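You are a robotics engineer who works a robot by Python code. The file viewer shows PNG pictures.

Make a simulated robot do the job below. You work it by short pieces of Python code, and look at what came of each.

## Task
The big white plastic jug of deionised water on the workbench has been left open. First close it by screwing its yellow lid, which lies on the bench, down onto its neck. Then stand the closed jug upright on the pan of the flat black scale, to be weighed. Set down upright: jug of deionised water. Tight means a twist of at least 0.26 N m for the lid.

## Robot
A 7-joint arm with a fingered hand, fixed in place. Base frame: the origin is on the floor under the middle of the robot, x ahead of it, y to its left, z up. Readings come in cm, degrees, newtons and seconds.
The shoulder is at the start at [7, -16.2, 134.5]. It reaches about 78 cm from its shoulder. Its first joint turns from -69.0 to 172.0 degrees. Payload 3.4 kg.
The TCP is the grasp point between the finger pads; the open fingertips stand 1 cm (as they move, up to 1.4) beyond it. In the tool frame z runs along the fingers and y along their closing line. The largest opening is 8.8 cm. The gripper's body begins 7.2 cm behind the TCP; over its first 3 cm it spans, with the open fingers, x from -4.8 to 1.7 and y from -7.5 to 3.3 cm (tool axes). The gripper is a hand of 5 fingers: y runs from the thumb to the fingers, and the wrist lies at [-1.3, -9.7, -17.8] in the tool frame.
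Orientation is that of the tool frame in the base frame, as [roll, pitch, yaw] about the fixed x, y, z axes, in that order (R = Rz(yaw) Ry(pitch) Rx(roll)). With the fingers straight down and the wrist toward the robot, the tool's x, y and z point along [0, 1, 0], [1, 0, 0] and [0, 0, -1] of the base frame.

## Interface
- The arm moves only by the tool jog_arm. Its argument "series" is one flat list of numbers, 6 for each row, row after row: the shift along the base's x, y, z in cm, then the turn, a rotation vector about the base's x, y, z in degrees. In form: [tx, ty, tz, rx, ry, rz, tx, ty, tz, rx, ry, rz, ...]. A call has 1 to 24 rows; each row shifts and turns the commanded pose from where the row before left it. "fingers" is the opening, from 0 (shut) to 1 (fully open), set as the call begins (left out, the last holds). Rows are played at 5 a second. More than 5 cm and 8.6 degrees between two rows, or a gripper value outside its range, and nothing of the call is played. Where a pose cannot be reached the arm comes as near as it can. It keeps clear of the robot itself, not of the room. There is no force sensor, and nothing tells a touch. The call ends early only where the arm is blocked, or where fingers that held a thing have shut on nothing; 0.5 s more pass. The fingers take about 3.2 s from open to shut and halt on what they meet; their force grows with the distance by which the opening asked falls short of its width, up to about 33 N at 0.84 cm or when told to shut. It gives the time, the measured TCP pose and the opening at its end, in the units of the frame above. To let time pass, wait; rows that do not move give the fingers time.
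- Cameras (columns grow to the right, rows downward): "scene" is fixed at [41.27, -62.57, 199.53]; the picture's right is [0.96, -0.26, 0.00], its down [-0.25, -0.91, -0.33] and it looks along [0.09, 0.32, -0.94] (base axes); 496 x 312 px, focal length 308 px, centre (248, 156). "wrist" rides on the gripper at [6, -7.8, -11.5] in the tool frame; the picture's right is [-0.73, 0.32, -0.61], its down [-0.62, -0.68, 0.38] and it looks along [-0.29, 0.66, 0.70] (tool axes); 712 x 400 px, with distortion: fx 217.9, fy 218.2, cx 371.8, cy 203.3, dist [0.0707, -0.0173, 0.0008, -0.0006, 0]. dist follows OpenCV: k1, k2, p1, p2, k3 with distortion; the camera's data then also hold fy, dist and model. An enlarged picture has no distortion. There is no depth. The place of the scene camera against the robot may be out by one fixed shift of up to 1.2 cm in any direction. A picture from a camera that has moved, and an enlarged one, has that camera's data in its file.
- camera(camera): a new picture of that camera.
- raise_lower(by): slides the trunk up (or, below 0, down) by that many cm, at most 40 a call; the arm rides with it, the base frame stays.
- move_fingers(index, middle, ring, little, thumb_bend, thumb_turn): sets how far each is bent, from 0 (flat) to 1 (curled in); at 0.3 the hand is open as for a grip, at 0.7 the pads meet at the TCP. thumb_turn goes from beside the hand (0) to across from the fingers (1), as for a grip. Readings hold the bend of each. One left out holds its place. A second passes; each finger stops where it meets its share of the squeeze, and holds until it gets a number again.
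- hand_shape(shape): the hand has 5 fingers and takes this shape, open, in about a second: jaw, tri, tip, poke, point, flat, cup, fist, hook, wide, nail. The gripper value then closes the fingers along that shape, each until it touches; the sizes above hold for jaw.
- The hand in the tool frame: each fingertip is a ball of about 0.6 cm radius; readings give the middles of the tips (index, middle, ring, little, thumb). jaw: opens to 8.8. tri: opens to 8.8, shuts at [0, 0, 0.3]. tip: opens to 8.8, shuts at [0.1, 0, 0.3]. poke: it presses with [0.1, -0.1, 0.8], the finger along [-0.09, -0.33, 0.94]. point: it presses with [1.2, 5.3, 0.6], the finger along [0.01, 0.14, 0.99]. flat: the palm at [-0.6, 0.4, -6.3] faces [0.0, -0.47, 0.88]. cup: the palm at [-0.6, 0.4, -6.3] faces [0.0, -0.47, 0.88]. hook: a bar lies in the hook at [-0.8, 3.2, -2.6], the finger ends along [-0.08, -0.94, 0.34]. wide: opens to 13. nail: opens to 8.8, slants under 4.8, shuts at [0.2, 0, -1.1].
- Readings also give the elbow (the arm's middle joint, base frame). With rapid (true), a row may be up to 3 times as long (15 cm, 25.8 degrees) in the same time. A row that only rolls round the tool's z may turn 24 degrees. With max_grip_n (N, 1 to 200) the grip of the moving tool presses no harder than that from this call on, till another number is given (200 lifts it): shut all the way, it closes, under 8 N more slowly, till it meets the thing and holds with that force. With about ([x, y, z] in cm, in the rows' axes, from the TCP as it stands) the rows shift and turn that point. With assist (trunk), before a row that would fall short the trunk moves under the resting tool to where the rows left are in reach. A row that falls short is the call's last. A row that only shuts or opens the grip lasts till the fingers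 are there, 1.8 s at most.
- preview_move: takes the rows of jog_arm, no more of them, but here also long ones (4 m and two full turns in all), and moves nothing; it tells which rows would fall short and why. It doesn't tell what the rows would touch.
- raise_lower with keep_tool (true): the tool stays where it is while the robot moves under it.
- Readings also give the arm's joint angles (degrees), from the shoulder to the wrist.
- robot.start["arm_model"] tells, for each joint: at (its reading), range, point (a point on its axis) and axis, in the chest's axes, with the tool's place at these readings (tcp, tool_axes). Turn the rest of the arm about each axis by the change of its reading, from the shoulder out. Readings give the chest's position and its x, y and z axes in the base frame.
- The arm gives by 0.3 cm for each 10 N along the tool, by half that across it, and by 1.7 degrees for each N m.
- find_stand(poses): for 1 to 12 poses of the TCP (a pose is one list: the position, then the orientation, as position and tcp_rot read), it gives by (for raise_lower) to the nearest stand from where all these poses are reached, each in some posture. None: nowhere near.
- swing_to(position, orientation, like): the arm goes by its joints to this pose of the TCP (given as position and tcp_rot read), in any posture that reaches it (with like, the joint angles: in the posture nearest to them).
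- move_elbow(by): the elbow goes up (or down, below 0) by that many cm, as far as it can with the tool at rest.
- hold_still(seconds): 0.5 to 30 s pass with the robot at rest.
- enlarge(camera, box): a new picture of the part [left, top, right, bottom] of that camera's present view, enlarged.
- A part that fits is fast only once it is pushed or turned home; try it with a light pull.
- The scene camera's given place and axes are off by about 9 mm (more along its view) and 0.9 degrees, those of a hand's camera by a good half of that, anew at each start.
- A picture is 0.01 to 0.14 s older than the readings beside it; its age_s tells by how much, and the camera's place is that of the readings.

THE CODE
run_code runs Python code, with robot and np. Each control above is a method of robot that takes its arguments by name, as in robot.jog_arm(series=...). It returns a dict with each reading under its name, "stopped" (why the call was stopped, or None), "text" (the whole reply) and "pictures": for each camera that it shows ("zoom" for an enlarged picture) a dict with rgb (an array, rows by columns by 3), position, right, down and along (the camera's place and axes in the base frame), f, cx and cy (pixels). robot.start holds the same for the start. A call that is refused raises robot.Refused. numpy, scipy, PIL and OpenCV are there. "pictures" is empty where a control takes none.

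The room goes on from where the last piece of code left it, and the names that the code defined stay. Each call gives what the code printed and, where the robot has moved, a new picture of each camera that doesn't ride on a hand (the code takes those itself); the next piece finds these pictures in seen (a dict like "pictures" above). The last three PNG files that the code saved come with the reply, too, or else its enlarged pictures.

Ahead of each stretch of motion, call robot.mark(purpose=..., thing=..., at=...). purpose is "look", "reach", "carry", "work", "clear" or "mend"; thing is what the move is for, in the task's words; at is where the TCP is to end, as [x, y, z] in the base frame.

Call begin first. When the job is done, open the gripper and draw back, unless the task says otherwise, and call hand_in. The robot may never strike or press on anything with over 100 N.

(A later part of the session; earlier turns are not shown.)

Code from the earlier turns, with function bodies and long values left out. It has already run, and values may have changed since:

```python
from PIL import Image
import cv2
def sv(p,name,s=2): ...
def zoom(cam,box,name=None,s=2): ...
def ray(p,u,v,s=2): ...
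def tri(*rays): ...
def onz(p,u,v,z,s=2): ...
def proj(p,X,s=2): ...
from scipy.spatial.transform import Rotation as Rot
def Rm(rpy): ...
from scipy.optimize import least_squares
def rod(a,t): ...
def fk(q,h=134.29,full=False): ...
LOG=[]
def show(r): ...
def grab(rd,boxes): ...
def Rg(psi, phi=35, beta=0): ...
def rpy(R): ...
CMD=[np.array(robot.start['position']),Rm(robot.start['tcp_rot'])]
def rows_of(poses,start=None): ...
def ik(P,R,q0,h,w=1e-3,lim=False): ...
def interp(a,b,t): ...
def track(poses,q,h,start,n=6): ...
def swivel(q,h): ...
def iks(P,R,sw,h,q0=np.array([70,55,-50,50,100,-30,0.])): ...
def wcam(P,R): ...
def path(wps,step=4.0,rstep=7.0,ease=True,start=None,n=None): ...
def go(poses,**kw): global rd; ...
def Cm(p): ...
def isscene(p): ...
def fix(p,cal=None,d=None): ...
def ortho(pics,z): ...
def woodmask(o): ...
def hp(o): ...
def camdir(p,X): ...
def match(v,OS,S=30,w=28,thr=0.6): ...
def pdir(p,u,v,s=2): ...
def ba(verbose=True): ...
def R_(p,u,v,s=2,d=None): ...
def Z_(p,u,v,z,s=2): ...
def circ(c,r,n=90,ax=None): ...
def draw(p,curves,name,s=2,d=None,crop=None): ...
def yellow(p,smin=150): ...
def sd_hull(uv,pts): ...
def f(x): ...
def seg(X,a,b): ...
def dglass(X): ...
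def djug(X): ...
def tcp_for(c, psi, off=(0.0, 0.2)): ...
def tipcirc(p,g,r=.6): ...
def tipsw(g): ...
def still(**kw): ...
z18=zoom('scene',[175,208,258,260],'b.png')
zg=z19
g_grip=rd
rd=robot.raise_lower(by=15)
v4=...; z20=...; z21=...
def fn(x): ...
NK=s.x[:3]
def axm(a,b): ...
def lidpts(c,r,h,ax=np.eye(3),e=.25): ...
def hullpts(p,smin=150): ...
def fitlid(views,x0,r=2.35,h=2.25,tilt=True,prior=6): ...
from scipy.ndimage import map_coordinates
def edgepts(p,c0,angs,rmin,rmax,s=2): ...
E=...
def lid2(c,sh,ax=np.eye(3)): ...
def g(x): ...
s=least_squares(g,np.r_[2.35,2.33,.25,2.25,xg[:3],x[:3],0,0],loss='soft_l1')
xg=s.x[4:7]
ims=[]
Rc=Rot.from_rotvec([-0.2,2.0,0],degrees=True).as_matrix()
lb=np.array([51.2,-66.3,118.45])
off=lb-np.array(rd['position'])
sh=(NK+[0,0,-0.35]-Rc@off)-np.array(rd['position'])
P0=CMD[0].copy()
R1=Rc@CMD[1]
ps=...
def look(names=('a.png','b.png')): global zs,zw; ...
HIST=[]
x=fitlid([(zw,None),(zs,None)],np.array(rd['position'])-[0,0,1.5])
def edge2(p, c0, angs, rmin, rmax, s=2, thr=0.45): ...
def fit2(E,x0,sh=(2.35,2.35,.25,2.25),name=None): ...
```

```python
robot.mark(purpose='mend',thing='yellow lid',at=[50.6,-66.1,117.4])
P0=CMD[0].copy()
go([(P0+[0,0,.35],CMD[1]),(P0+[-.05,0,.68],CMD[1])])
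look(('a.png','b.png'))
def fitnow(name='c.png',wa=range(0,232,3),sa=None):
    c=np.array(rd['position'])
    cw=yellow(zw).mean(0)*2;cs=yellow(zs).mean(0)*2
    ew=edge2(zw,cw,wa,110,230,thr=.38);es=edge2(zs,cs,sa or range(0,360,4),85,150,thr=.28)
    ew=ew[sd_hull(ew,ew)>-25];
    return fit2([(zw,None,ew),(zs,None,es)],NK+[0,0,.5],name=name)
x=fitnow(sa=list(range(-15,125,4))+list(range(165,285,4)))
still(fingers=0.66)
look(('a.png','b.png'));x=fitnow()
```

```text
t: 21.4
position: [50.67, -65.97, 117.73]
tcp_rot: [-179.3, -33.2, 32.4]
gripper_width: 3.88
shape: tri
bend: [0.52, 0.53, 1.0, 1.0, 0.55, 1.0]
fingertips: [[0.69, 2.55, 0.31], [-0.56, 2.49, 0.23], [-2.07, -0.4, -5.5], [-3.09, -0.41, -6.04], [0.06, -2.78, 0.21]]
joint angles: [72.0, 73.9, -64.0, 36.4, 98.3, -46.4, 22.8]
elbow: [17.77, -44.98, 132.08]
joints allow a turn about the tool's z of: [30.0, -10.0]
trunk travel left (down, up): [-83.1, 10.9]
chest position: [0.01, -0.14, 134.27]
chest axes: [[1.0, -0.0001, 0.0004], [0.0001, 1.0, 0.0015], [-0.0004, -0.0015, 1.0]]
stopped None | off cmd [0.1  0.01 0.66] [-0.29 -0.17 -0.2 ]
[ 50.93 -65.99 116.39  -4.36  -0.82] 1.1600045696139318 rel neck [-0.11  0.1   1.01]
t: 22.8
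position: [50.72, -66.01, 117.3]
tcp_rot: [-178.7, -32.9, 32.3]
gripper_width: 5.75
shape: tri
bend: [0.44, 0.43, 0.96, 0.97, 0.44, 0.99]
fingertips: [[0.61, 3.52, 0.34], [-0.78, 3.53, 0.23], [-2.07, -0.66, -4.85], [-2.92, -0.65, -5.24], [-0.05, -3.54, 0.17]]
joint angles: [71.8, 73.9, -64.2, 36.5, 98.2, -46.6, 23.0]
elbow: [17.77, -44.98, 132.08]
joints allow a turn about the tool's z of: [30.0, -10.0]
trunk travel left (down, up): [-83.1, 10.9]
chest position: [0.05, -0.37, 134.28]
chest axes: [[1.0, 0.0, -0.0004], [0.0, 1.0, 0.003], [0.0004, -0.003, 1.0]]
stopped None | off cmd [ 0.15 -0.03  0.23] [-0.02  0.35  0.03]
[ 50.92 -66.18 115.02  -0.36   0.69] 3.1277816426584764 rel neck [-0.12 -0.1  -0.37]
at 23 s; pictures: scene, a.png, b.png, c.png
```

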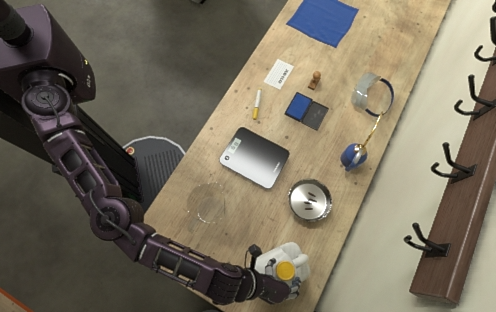

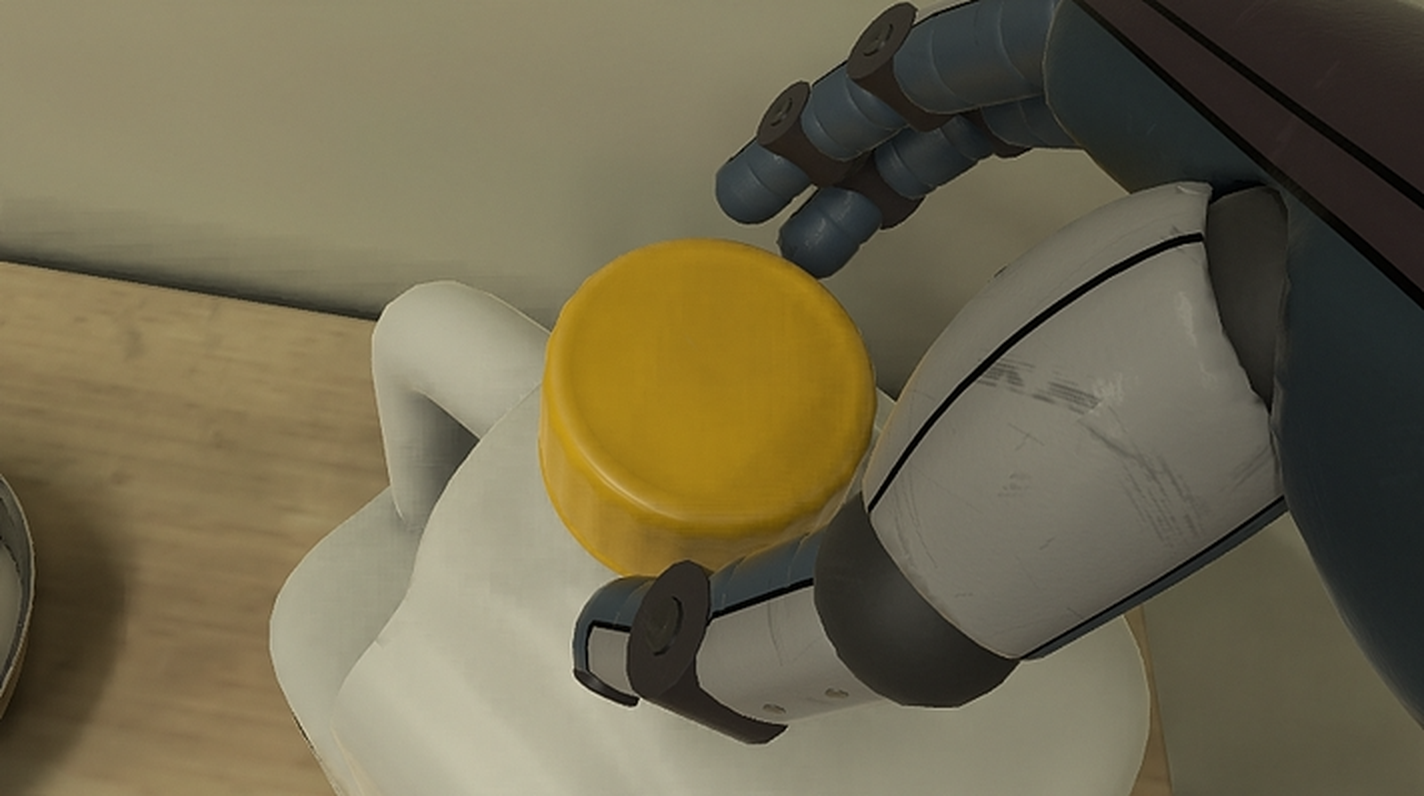

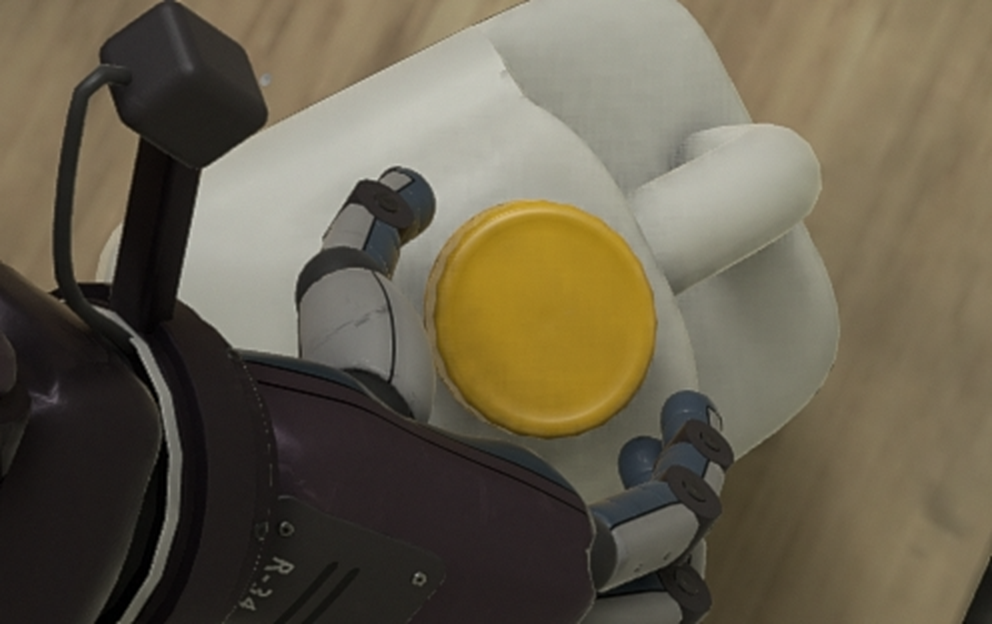

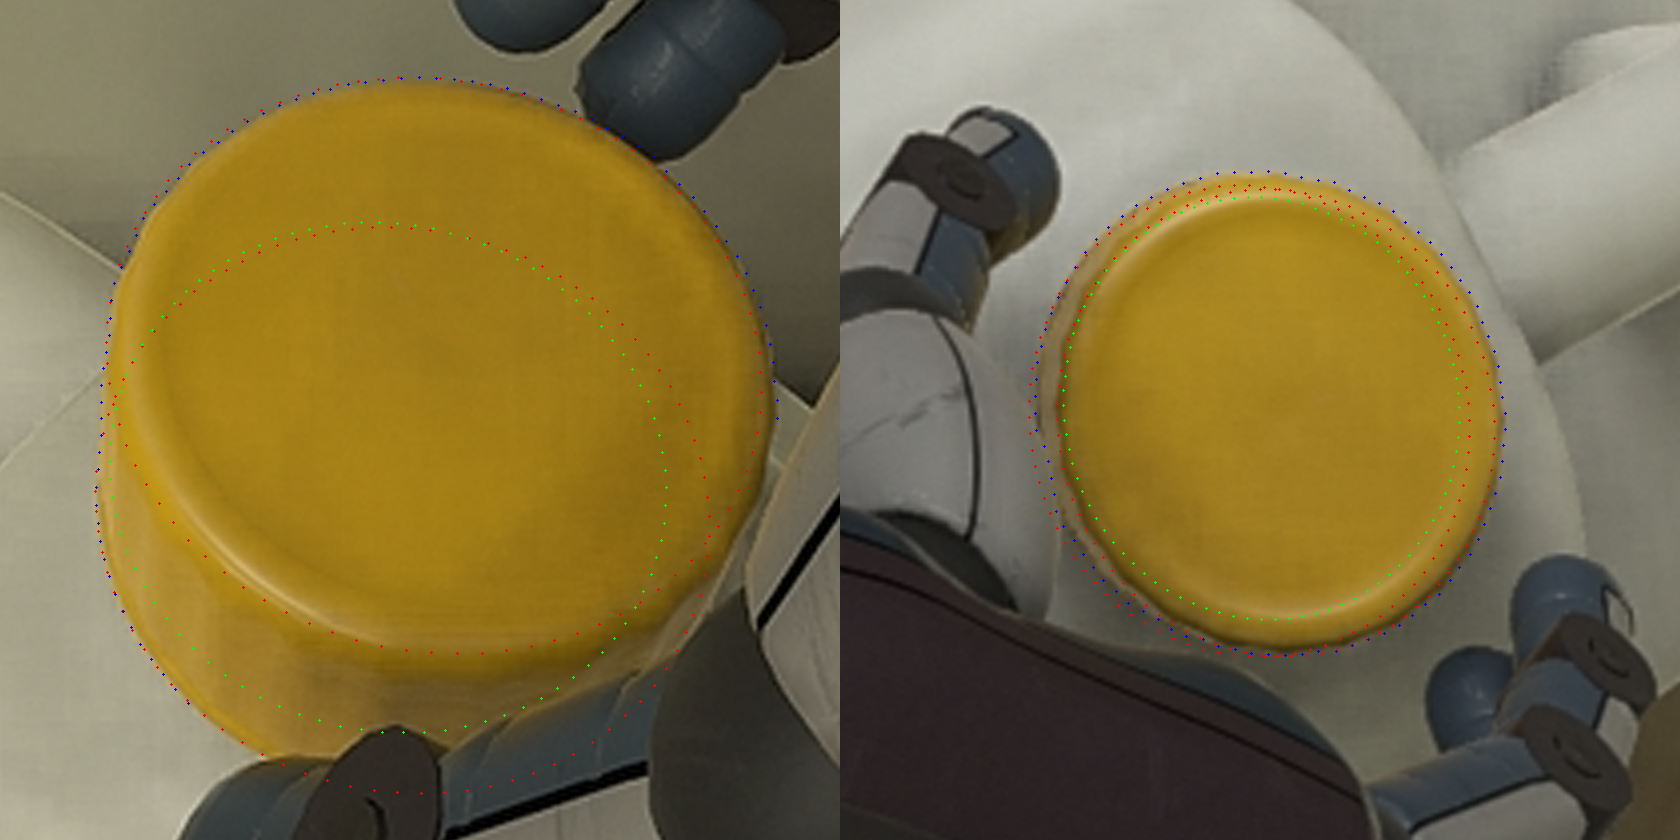

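```python
CMD[0]=CMD[0]+[0.19,-0.13,0.23]
AXS=np.array([50.92,-66.12,0]);OFF=(-0.05,0.25)
def capose(psi,z): return (tcp_for(AXS+[0,0,z],psi,OFF),Rg(psi))
def arc(a,b,z0,z1,n=11):
    w=np.ones(n);w[0]=w[-1]=.55;t=np.cumsum(w)/w.sum()
    return [capose(a+(b-a)*u,z0+(z1-z0)*u) for u in t]
robot.mark(purpose='work',thing='yellow lid',at=[50.7,-66.0,116.1])
go(path([capose(-57,116.35)],n=2))
still(fingers=0,max_grip_n=20);look()
ps=arc(-57,-141,116.25,116.1)
t=robot.preview_move(series=rows_of(ps))['text'];print(t)
if t.startswith('every'):
    go(ps);look(('c.png','b.png'))
```

```text
t: 23.6
position: [50.83, -66.24, 116.26]
tcp_rot: [-179.9, -34.8, 33.1]
gripper_width: 5.75
shape: tri
bend: [0.44, 0.43, 0.95, 0.96, 0.44, 0.99]
fingertips: [[0.61, 3.52, 0.34], [-0.78, 3.53, 0.23], [-2.08, -0.54, -4.61], [-3.07, -0.73, -5.17], [-0.05, -3.54, 0.17]]
joint angles: [67.6, 74.2, -62.4, 36.3, 103.0, -43.2, 20.2]
elbow: [17.39, -45.27, 131.34]
joints allow a turn about the tool's z of: [30.0, -10.0]
trunk travel left (down, up): [-83.1, 10.9]
chest position: [0.06, -0.37, 134.28]
chest axes: [[1.0, 0.0, -0.0004], [0.0, 1.0, 0.003], [0.0004, -0.003, 1.0]]
stopped None | off cmd [ 0.09  0.06 -0.09] [-0.04  0.21  0.16]
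t: 25.4
position: [50.79, -66.25, 116.28]
tcp_rot: [-180.0, -34.8, 32.9]
gripper_width: 3.55
shape: tri
bend: [0.52, 0.54, 0.99, 1.0, 0.55, 1.0]
fingertips: [[0.73, 2.51, 0.28], [-0.75, 2.4, 0.32], [-2.14, -0.61, -5.11], [-2.99, -0.65, -5.63], [0.03, -2.8, 0.27]]
joint angles: [67.6, 74.2, -62.4, 36.3, 103.0, -43.2, 20.2]
elbow: [17.39, -45.27, 131.34]
joints allow a turn about the tool's z of: [30.0, -10.0]
trunk travel left (down, up): [-83.1, 10.9]
chest position: [0.03, -0.36, 134.28]
chest axes: [[1.0, 0.0, -0.0003], [0.0, 1.0, 0.0029], [0.0003, -0.0029, 1.0]]
stopped None | off cmd [ 0.05  0.05 -0.07] [-0.11  0.17 -0.1 ]
every row is in reach
fingertips at the last pose, as now bent (base frame): [[49.2, -68.1, 116.3], [48.5, -67.2, 115.5], [48.2, -62.0, 119.1], [47.6, -61.1, 119.0], [52.9, -64.4, 115.9]]
t: 28.1
position: [50.67, -65.78, 116.15]
tcp_rot: [180.0, -35.1, -51.2]
gripper_width: 3.51
shape: tri
bend: [0.53, 0.54, 1.0, 1.0, 0.55, 1.0]
fingertips: [[0.73, 2.51, 0.28], [-0.74, 2.43, 0.25], [-2.07, -0.42, -5.5], [-3.09, -0.54, -5.84], [0.07, -2.74, 0.22]]
joint angles: [85.9, 53.4, -94.5, 34.0, 45.4, -81.4, 140.6]
elbow: [27.56, -39.42, 132.92]
joints allow a turn about the tool's z of: [0.0, -120.0]
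trunk travel left (down, up): [-83.1, 10.9]
chest position: [0.03, -0.26, 134.42]
chest axes: [[1.0, -0.0001, -0.0004], [0.0001, 1.0, 0.0018], [0.0004, -0.0018, 1.0]]
stopped None | off cmd [-0.05  0.18  0.05] [-0.08 -0.06 -0.2 ]
at 28 s; pictures: scene, a.png, c.png, b.png
```

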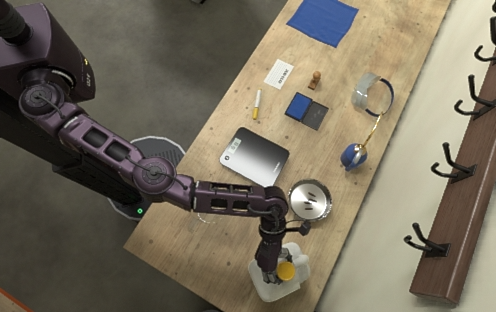

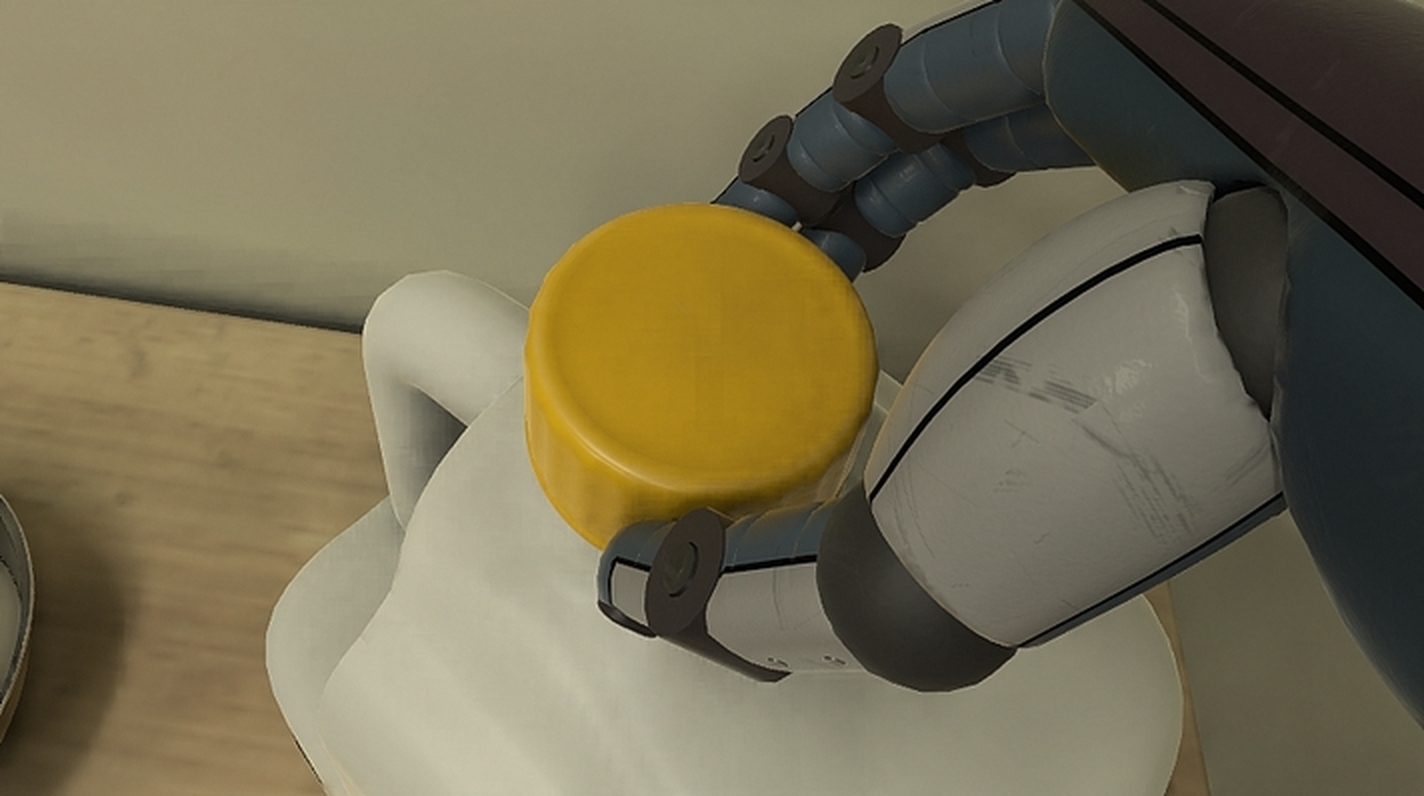

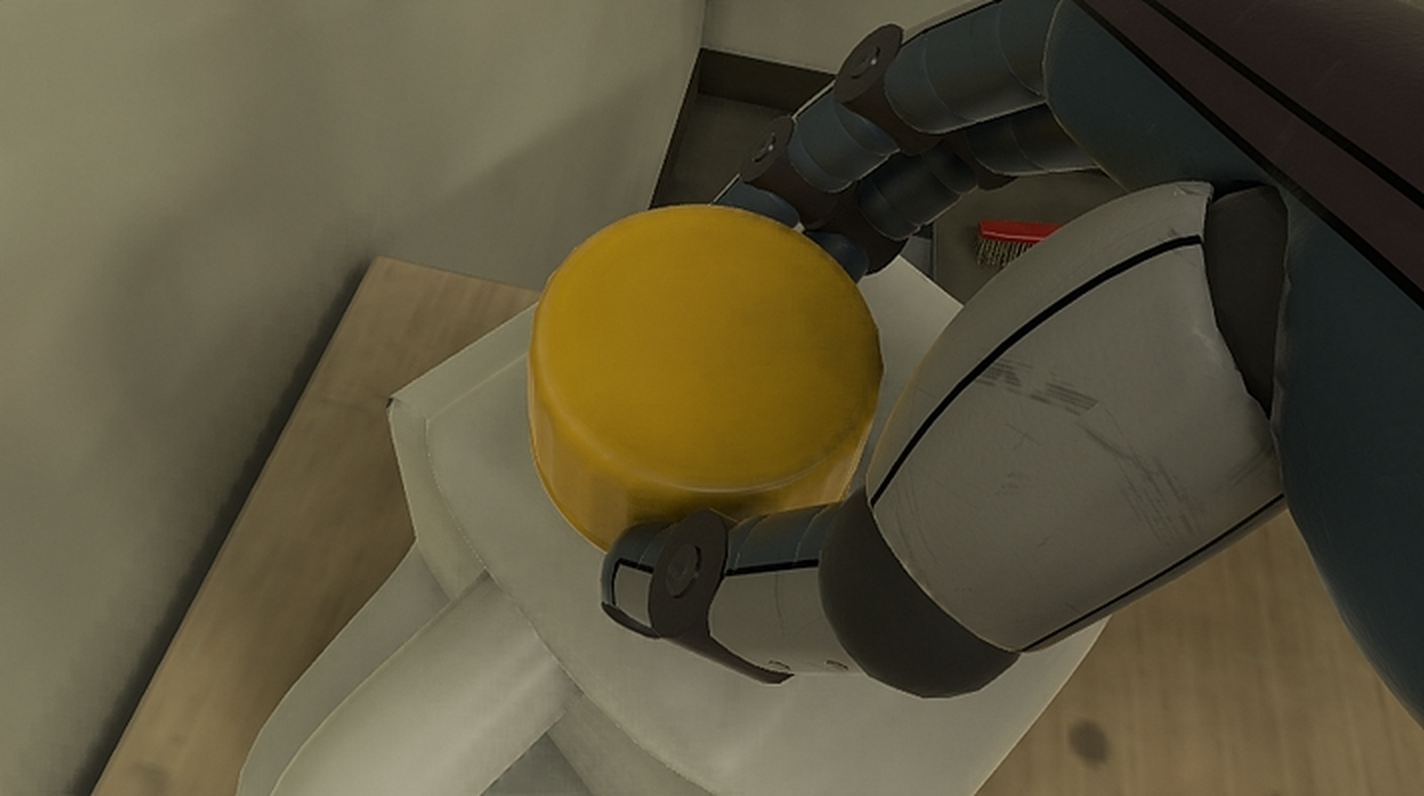

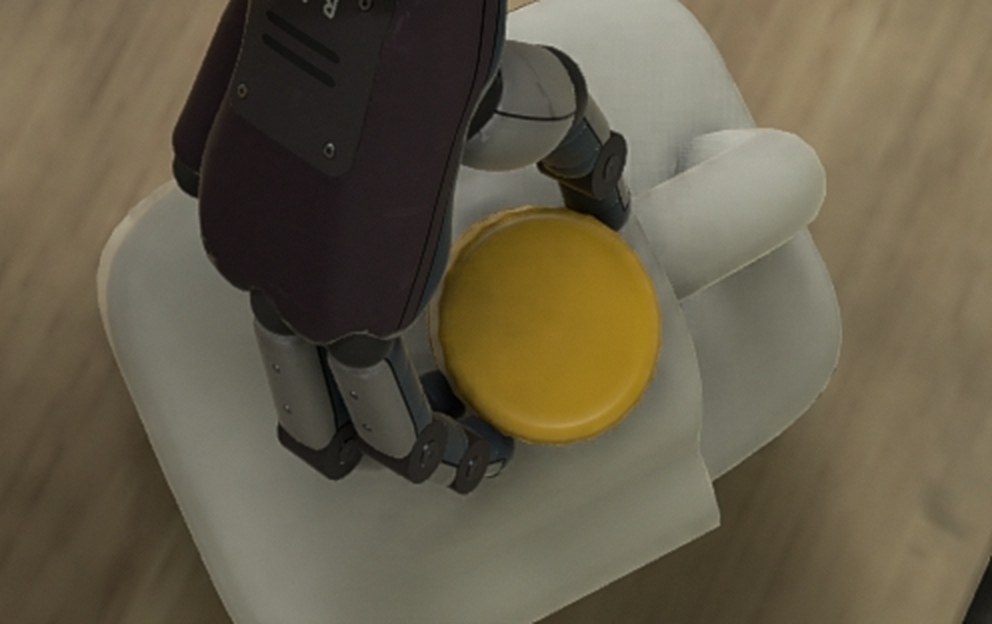

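```python
AXS=np.array([50.98,-66.02,0]);OFF=(-0.14,0.3)
ZREF=HIST[2][2]
def jugmove(zs,ref=None):
    # rigid motion of the handle end of the jug in the scene picture
    ref=ref or ZREF
    def e(p):
        g=np.log(p['rgb'].astype(np.float32)[...,2]+10);return cv2.GaussianBlur(g,(0,0),1)-cv2.GaussianBlur(g,(0,0),4)
    A,B=e(ref),e(zs);out=[]
    for (u,v) in [(392,80),(410,180)]:
        c=cv2.matchTemplate(B[v-50:v+50,u-50:u+50],A[v-24:v+24,u-24:u+24],cv2.TM_CCOEFF_NORMED);a,b=np.unravel_index(c.argmax(),c.shape);out.append((int(b-26),int(a-26),round(float(c.max()),2)))
    print('jug handle/corner shift px (0.45 mm each)',out)
def brief():
    print('t',rd['t'],'pos',rd['position'],'w',rd['gripper_width'],'chest',rd['chest axes'][1][2],'q',rd['joint angles'],'stopped',rd['stopped'])
def show(r): LOG.append({k:v for k,v in r.items() if k!='pictures'});brief()
def back(frm,z):
    go([tuple(CMD)]*2+arc(frm,-57,CMD[0][2],z),fingers=0.63)
back(-141,116.25);look(('a.png','b.png'));jugmove(zs);x=fitnow(None)
still(fingers=0)
go(arc(-57,-141,116.2,116.05));look(('c.png','b.png'));jugmove(zs)
```

```text
t 31.8 pos [50.76, -66.21, 116.23] w 5.63 chest 0.0029 q [75.9, 74.3, -79.0, 34.9, 113.7, -40.6, 17.4] stopped None
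stopped None | off cmd [-0.04  0.09 -0.02] [0.26 0.05 0.07]
jug handle/corner shift px (0.45 mm each) [(1, 1, 0.97), (1, 0, 0.95)]
[ 50.98 -66.16 115.04  -0.42   0.02] 2.002162351267529 rel neck [-0.06 -0.08 -0.35]
t 33.4 pos [50.71, -66.2, 116.19] w 3.67 chest 0.0029 q [75.9, 74.3, -79.1, 35.0, 113.5, -40.5, 17.8] stopped None
stopped None | off cmd [-0.09  0.1  -0.06] [ 0.4   0.14 -0.01]
t 36.1 pos [50.81, -65.71, 116.05] w 3.59 chest 0.0022 q [85.3, 53.6, -94.2, 34.1, 45.9, -81.0, 140.8] stopped None
stopped None | off cmd [0.13 0.16 0.  ] [ 0.52 -0.32 -0.1 ]
jug handle/corner shift px (0.45 mm each) [(1, 1, 0.98), (1, 1, 0.94)]
at 36 s; pictures: scene, a.png, c.png, b.png
```

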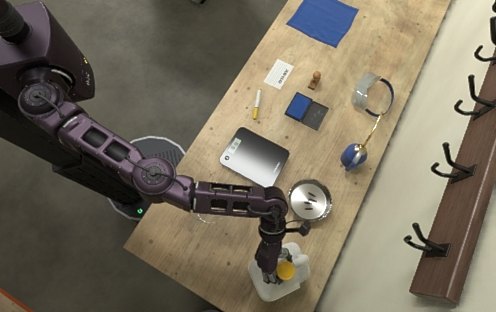

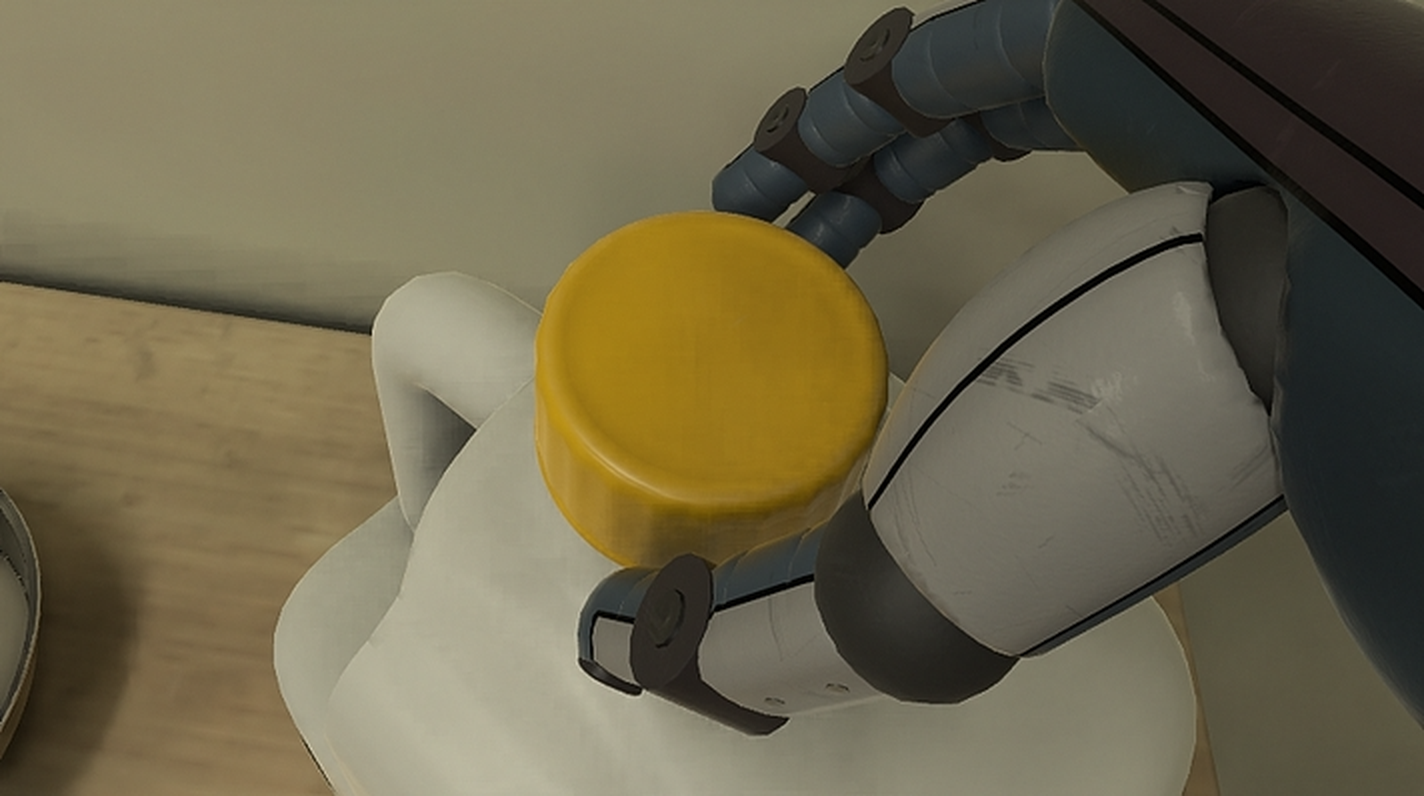

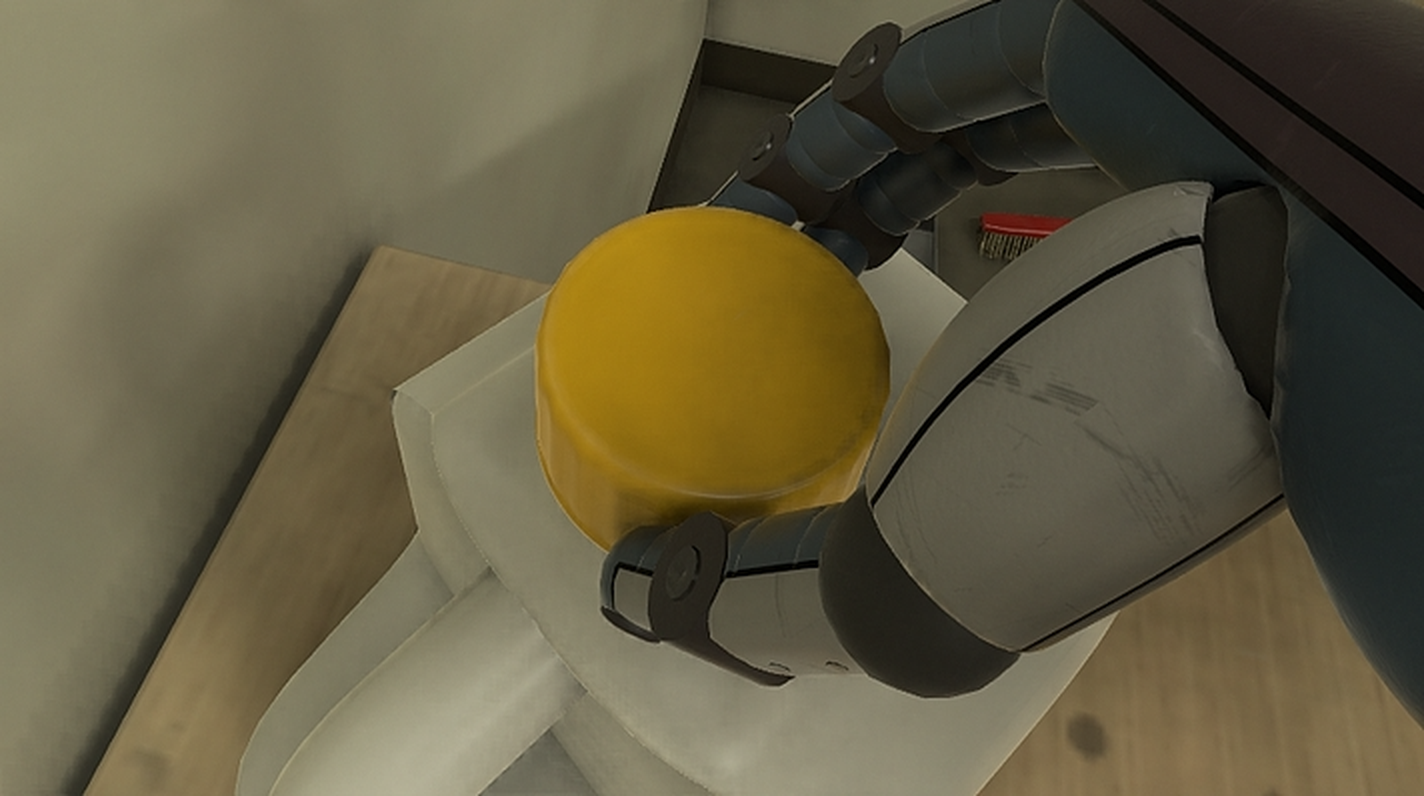

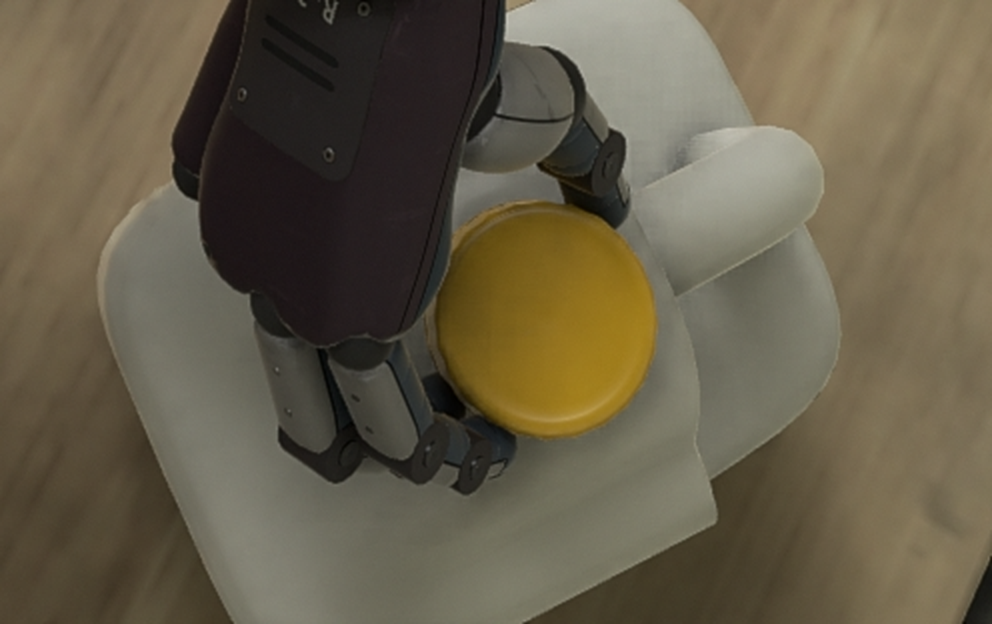

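```python
back(-141,116.1);look(('a.png','b.png'));jugmove(zs);x=fitnow(None)
still(fingers=0)
go(arc(-57,-141,116.05,115.9));look(('c.png','b.png'));jugmove(zs)
```

```text
t 39.9 pos [50.79, -66.2, 116.0] w 5.71 chest 0.0029 q [74.6, 74.5, -79.0, 35.6, 114.2, -39.4, 17.6] stopped None
stopped None | off cmd [-0.01  0.1  -0.1 ] [0.14 0.09 0.01]
jug handle/corner shift px (0.45 mm each) [(1, 1, 0.98), (1, 1, 0.94)]
[ 51.02 -66.09 114.75   1.35   0.82] 0.9769076056504105 rel neck [-0.01 -0.01 -0.64]
t 41.4 pos [50.75, -66.41, 116.01] w 3.65 chest 0.0029 q [74.6, 74.2, -78.8, 34.8, 114.4, -39.7, 17.1] stopped None
stopped None | off cmd [-0.05 -0.11 -0.09] [ 0.08  0.17 -0.19]
t 44.2 pos [50.61, -65.69, 115.87] w 3.49 chest 0.0021 q [84.9, 53.6, -94.1, 34.2, 45.7, -80.6, 141.0] stopped None
stopped None | off cmd [-0.07  0.18 -0.03] [ 0.23 -0.45  0.14]
jug handle/corner shift px (0.45 mm each) [(2, 2, 0.96), (1, 1, 0.94)]
at 44 s; pictures: scene, a.png, c.png, b.png
```

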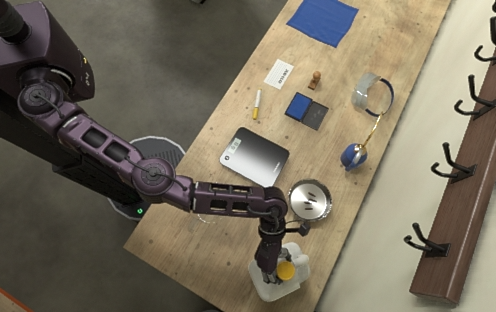

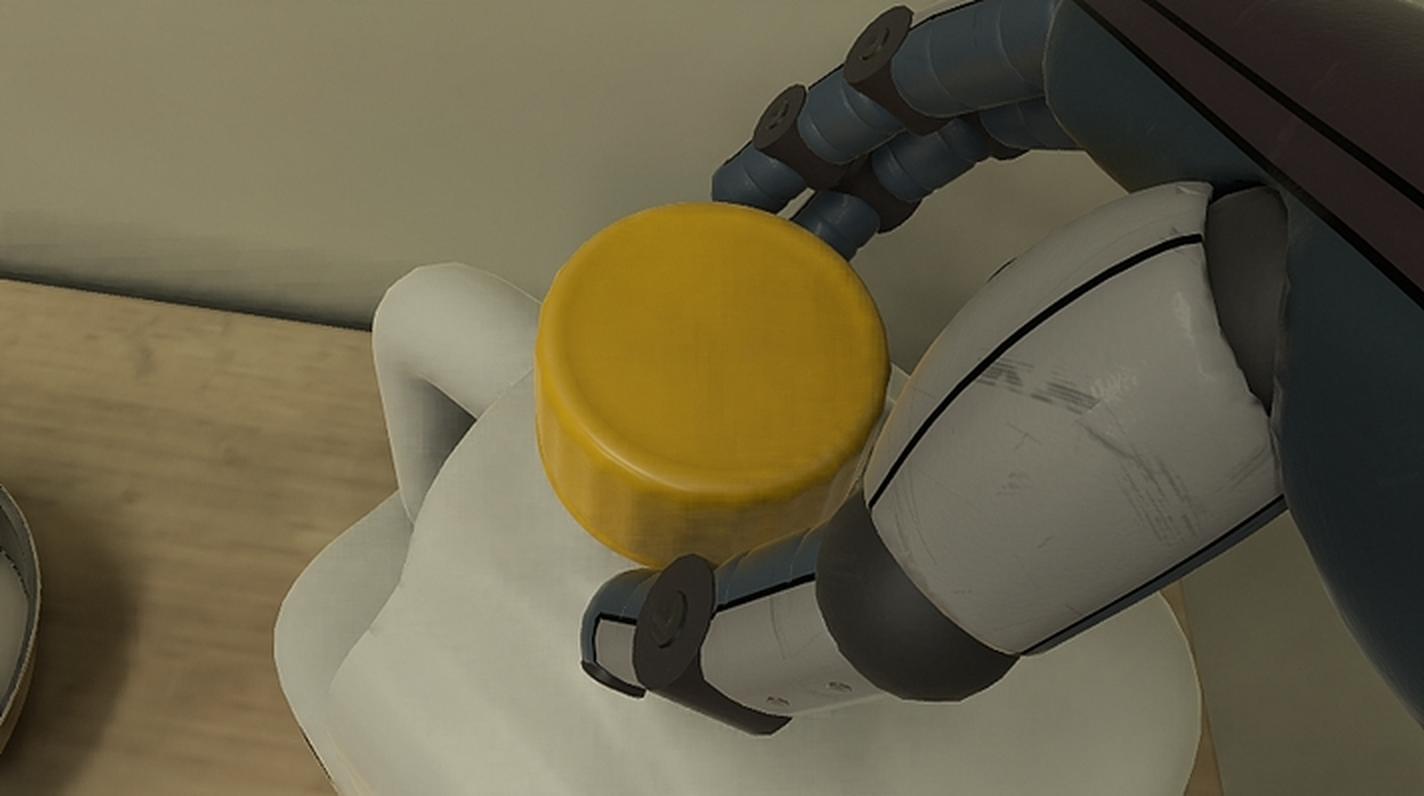

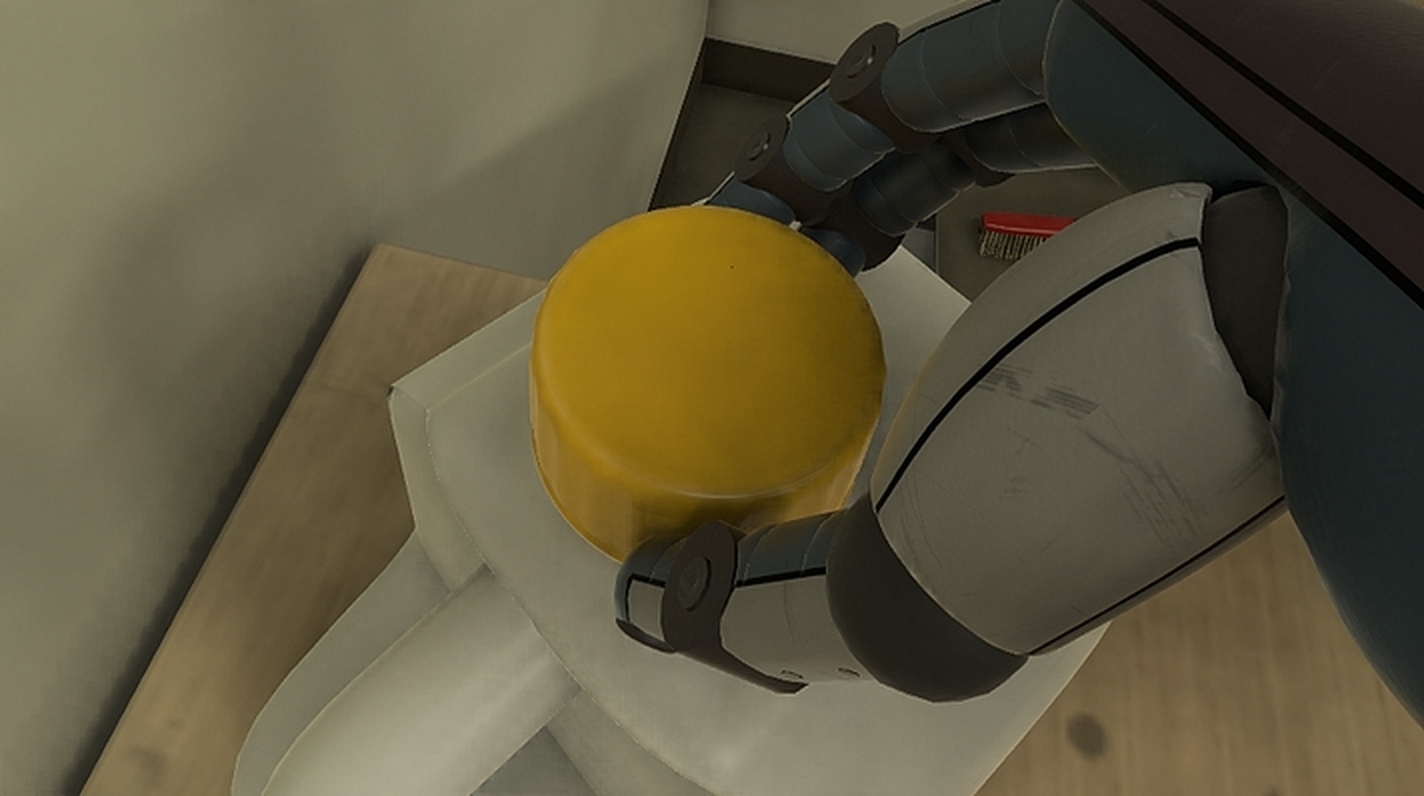

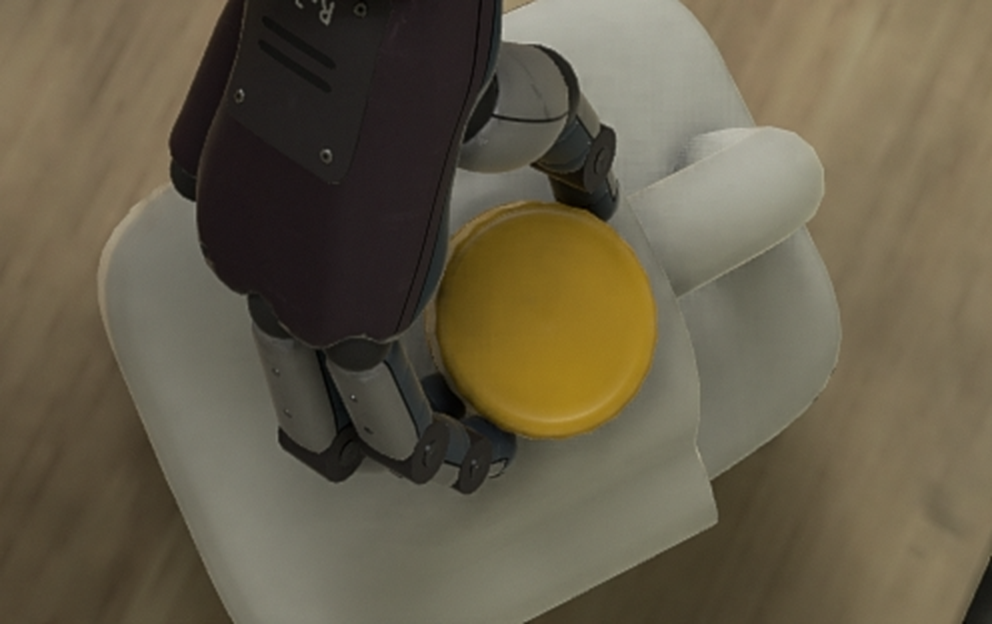

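```python
for g in LOG[-9:]: print(g['t'],g['fingertips'][0],g['fingertips'][1],g['fingertips'][4],g['bend'],g['tcp_rot'])
def lidtop(p,g,n=300):
    ew=edge2(p,yellow(p).mean(0)*2,range(0,232,3),110,230,thr=.5)
    def f(x): return np.r_[sd_hull(proj(fix(p),lid2(x[:3],(2.35,2.35,.25,2.25)),2),ew),(x[2]-114.8)/.1]
    c=least_squares(f,[51,-66.1,114.8],loss='soft_l1').x+[0,0,2.2]
    a=np.linspace(-2,2,n);X,Y=np.meshgrid(a,-a);uv=proj(fix(p),c+np.stack([X.ravel(),Y.ravel(),0*X.ravel()],1),1).reshape(n,n,2).astype(np.float32)-.5
    im=cv2.remap(np.log(p['rgb'][...,:2].astype(np.float32).mean(2)),uv[...,0],uv[...,1],cv2.INTER_LINEAR)
    h=cv2.GaussianBlur(im,(0,0),1.5)-cv2.GaussianBlur(im,(0,0),9);return h*(np.hypot(X,Y)<1.6)
T=[lidtop(w,g) for g,w,s_ in HIST[2:]]
def relrot(A,B):
    best=[]
    for a in range(0,360,1):
        Bm=cv2.warpAffine(B,cv2.getRotationMatrix2D((149.5,149.5),a,1),(300,300))
        best.append(cv2.matchTemplate(A[20:-20,20:-20],Bm[30:-30,30:-30],cv2.TM_CCOEFF_NORMED).max())
    best=np.array(best);k=best.argmax();m=np.abs((np.arange(360)-k+180)%360-180)>12
    return int(k),round(float(best[k]),2),round(float(best[m].max()),2)
for i in range(1,len(T)): print(HIST[2+i][0]['t'],'cw from first',relrot(T[0],T[i]),'from previous',relrot(T[i-1],T[i]))
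Image.fromarray(np.clip(128+np.hstack(T)*5000,0,255).astype(np.uint8)).save('a.png')
```

```text
23.6 [0.61, 3.52, 0.34] [-0.78, 3.53, 0.23] [-0.05, -3.54, 0.17] [0.44, 0.43, 0.95, 0.96, 0.44, 0.99] [-179.9, -34.8, 33.1]
25.4 [0.73, 2.51, 0.28] [-0.75, 2.4, 0.32] [0.03, -2.8, 0.27] [0.52, 0.54, 0.99, 1.0, 0.55, 1.0] [-180.0, -34.8, 32.9]
28.1 [0.73, 2.51, 0.28] [-0.74, 2.43, 0.25] [0.07, -2.74, 0.22] [0.53, 0.54, 1.0, 1.0, 0.55, 1.0] [180.0, -35.1, -51.2]
31.8 [0.72, 3.44, 0.53] [-0.83, 3.39, 0.3] [0.04, -3.48, 0.27] [0.45, 0.44, 0.95, 0.96, 0.45, 0.99] [-179.7, -35.1, 32.9]
33.4 [0.71, 2.64, 0.32] [-0.8, 2.56, 0.3] [-0.05, -2.8, 0.25] [0.52, 0.53, 0.98, 1.0, 0.55, 1.0] [-179.5, -35.1, 32.7]
36.1 [0.73, 2.49, 0.24] [-0.8, 2.56, 0.3] [-0.05, -2.8, 0.25] [0.52, 0.53, 1.0, 1.0, 0.55, 1.0] [-179.3, -34.8, -51.5]
39.9 [0.8, 3.44, 0.37] [-0.63, 3.46, 0.28] [0.04, -3.52, 0.18] [0.44, 0.45, 0.95, 0.97, 0.44, 1.0] [-179.8, -35.0, 32.9]
41.4 [0.82, 2.41, 0.32] [-0.78, 2.39, 0.31] [-0.11, -2.72, 0.24] [0.52, 0.54, 0.98, 1.0, 0.55, 1.0] [-179.8, -34.9, 32.7]
44.2 [0.82, 2.41, 0.32] [-0.74, 2.42, 0.24] [-0.12, -2.78, 0.28] [0.53, 0.53, 1.0, 1.0, 0.6, 1.0] [-179.4, -35.1, -51.2]
code33:7: RuntimeWarning: divide by zero encountered in log
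  im=cv2.remap(np.log(p['rgb'][...,:2].astype(np.float32).mean(2)),uv[...,0],uv[...,1],cv2.INTER_LINEAR)
25.4 cw from first (18, 0.13, 0.13) from previous (18, 0.13, 0.13)
28.1 cw from first (23, 0.17, 0.16) from previous (70, 0.11, 0.11)
31.8 cw from first (10, 0.16, 0.13) from previous (291, 0.14, 0.11)
36.1 cw from first (45, 0.14, 0.13) from previous (86, 0.15, 0.12)
39.9 cw from first (15, 0.19, 0.14) from previous (267, 0.13, 0.12)
44.2 cw from first (29, 0.14, 0.12) from previous (76, 0.16, 0.1)
at 44 s; pictures: none, as the robot has not moved
```

```python
def hiz(n=6,box=[325,208,443,275]):
    ps=[robot.enlarge(camera='wrist',box=box)['pictures']['zoom'] for _ in range(n)]
    p=dict(ps[0]);p['rgbf']=np.mean([q['rgb'].astype(np.float32) for q in ps],0);p['sd']=np.std([q['rgb'].astype(np.float32) for q in ps],0).mean();return p
def enh(p):
    g=np.log(p['rgbf'][...,:2].mean(2)+5);return cv2.GaussianBlur(g,(0,0),.8)-cv2.GaussianBlur(g,(0,0),6)
h3=hiz();print(h3['sd'])
Image.fromarray(np.clip(128+enh(h3)*4000,0,255).astype(np.uint8)).convert('RGB').resize((1424,796)).save('b.png')
Image.fromarray(np.clip(128+np.nan_to_num(np.vstack([np.hstack(T[:4]),np.hstack(T[3:7])]))*5000,0,255).astype(np.uint8)).convert('RGB').save('a.png')
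```

```text
3.812468
at 44 s; pictures: b.png, a.png
```

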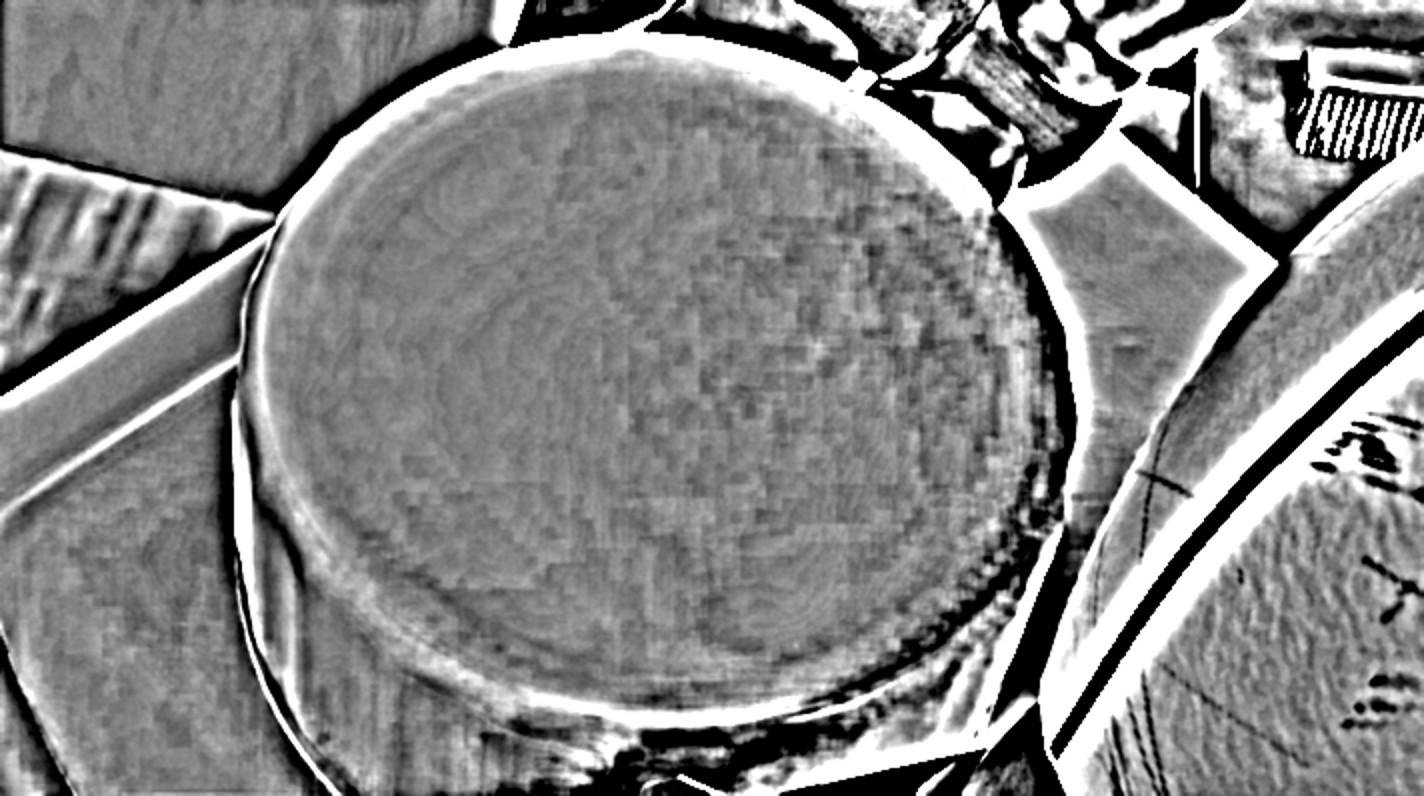

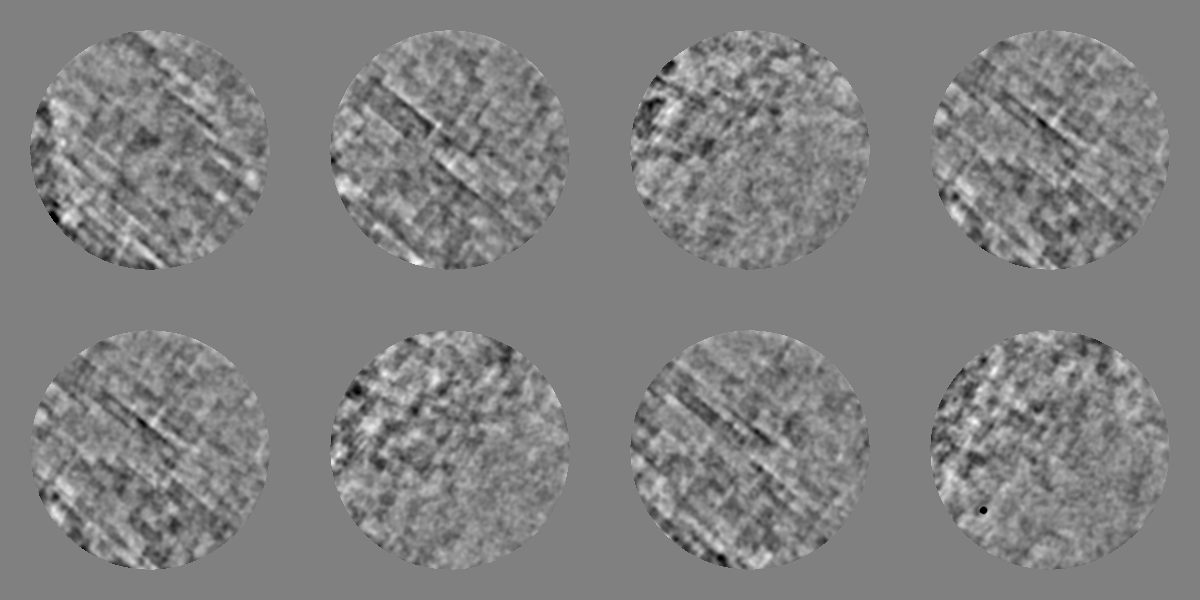

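```python
back(-141,115.95);look(('a.png','b.png'));jugmove(zs);x=fitnow(None)
still(fingers=0,max_grip_n=200);look(('a.png','b.png'));print(rd['fingertips'],rd['bend']);h4=hiz()
go(arc(-57,-82,115.75,115.55,n=5));look(('c.png','b.png'));jugmove(zs);print(rd['fingertips'],rd['bend']);h5=hiz()
```

```text
t 47.9 pos [50.74, -66.25, 115.92] w 5.65 chest 0.003 q [75.9, 74.5, -82.2, 35.2, 117.1, -38.7, 16.5] stopped None
stopped None | off cmd [-0.06  0.05 -0.03] [ 0.25 -0.08  0.02]
jug handle/corner shift px (0.45 mm each) [(4, 4, 0.96), (2, 5, 0.9)]
[ 51.06 -66.16 114.84   0.99   0.54] 1.0020737029499287 rel neck [ 0.03 -0.08 -0.54]
t 49.5 pos [50.75, -66.24, 115.96] w 2.96 chest 0.0029 q [76.1, 74.2, -82.1, 34.6, 117.1, -39.1, 16.2] stopped None
stopped None | off cmd [-0.05  0.06  0.01] [ 0.25 -0.08  0.12]
[[0.66, 2.62, 0.36], [-0.84, 2.41, 0.35], [-1.98, -0.65, -5.16], [-3.04, -0.61, -5.61], [-0.17, -2.57, 0.17]] [0.52, 0.53, 0.99, 1.0, 0.6, 1.0]
t 51.1 pos [50.34, -66.04, 115.9] w 2.95 chest 0.0017 q [86.1, 80.3, -97.9, 59.9, 65.3, -36.6, 90.3] stopped None
stopped None | off cmd [-0.36  0.16  0.35] [ 0.27 -0.16  0.47]
jug handle/corner shift px (0.45 mm each) [(-26, -21, 0.25), (-6, 26, 0.34)]
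[[0.78, 2.55, 0.31], [-0.84, 2.41, 0.35], [-2.09, -0.34, -5.51], [-3.08, -0.44, -5.96], [-0.17, -2.57, 0.17]] [0.52, 0.53, 1.0, 1.0, 0.6, 1.0]
at 51 s; pictures: scene, a.png, c.png, b.png
```

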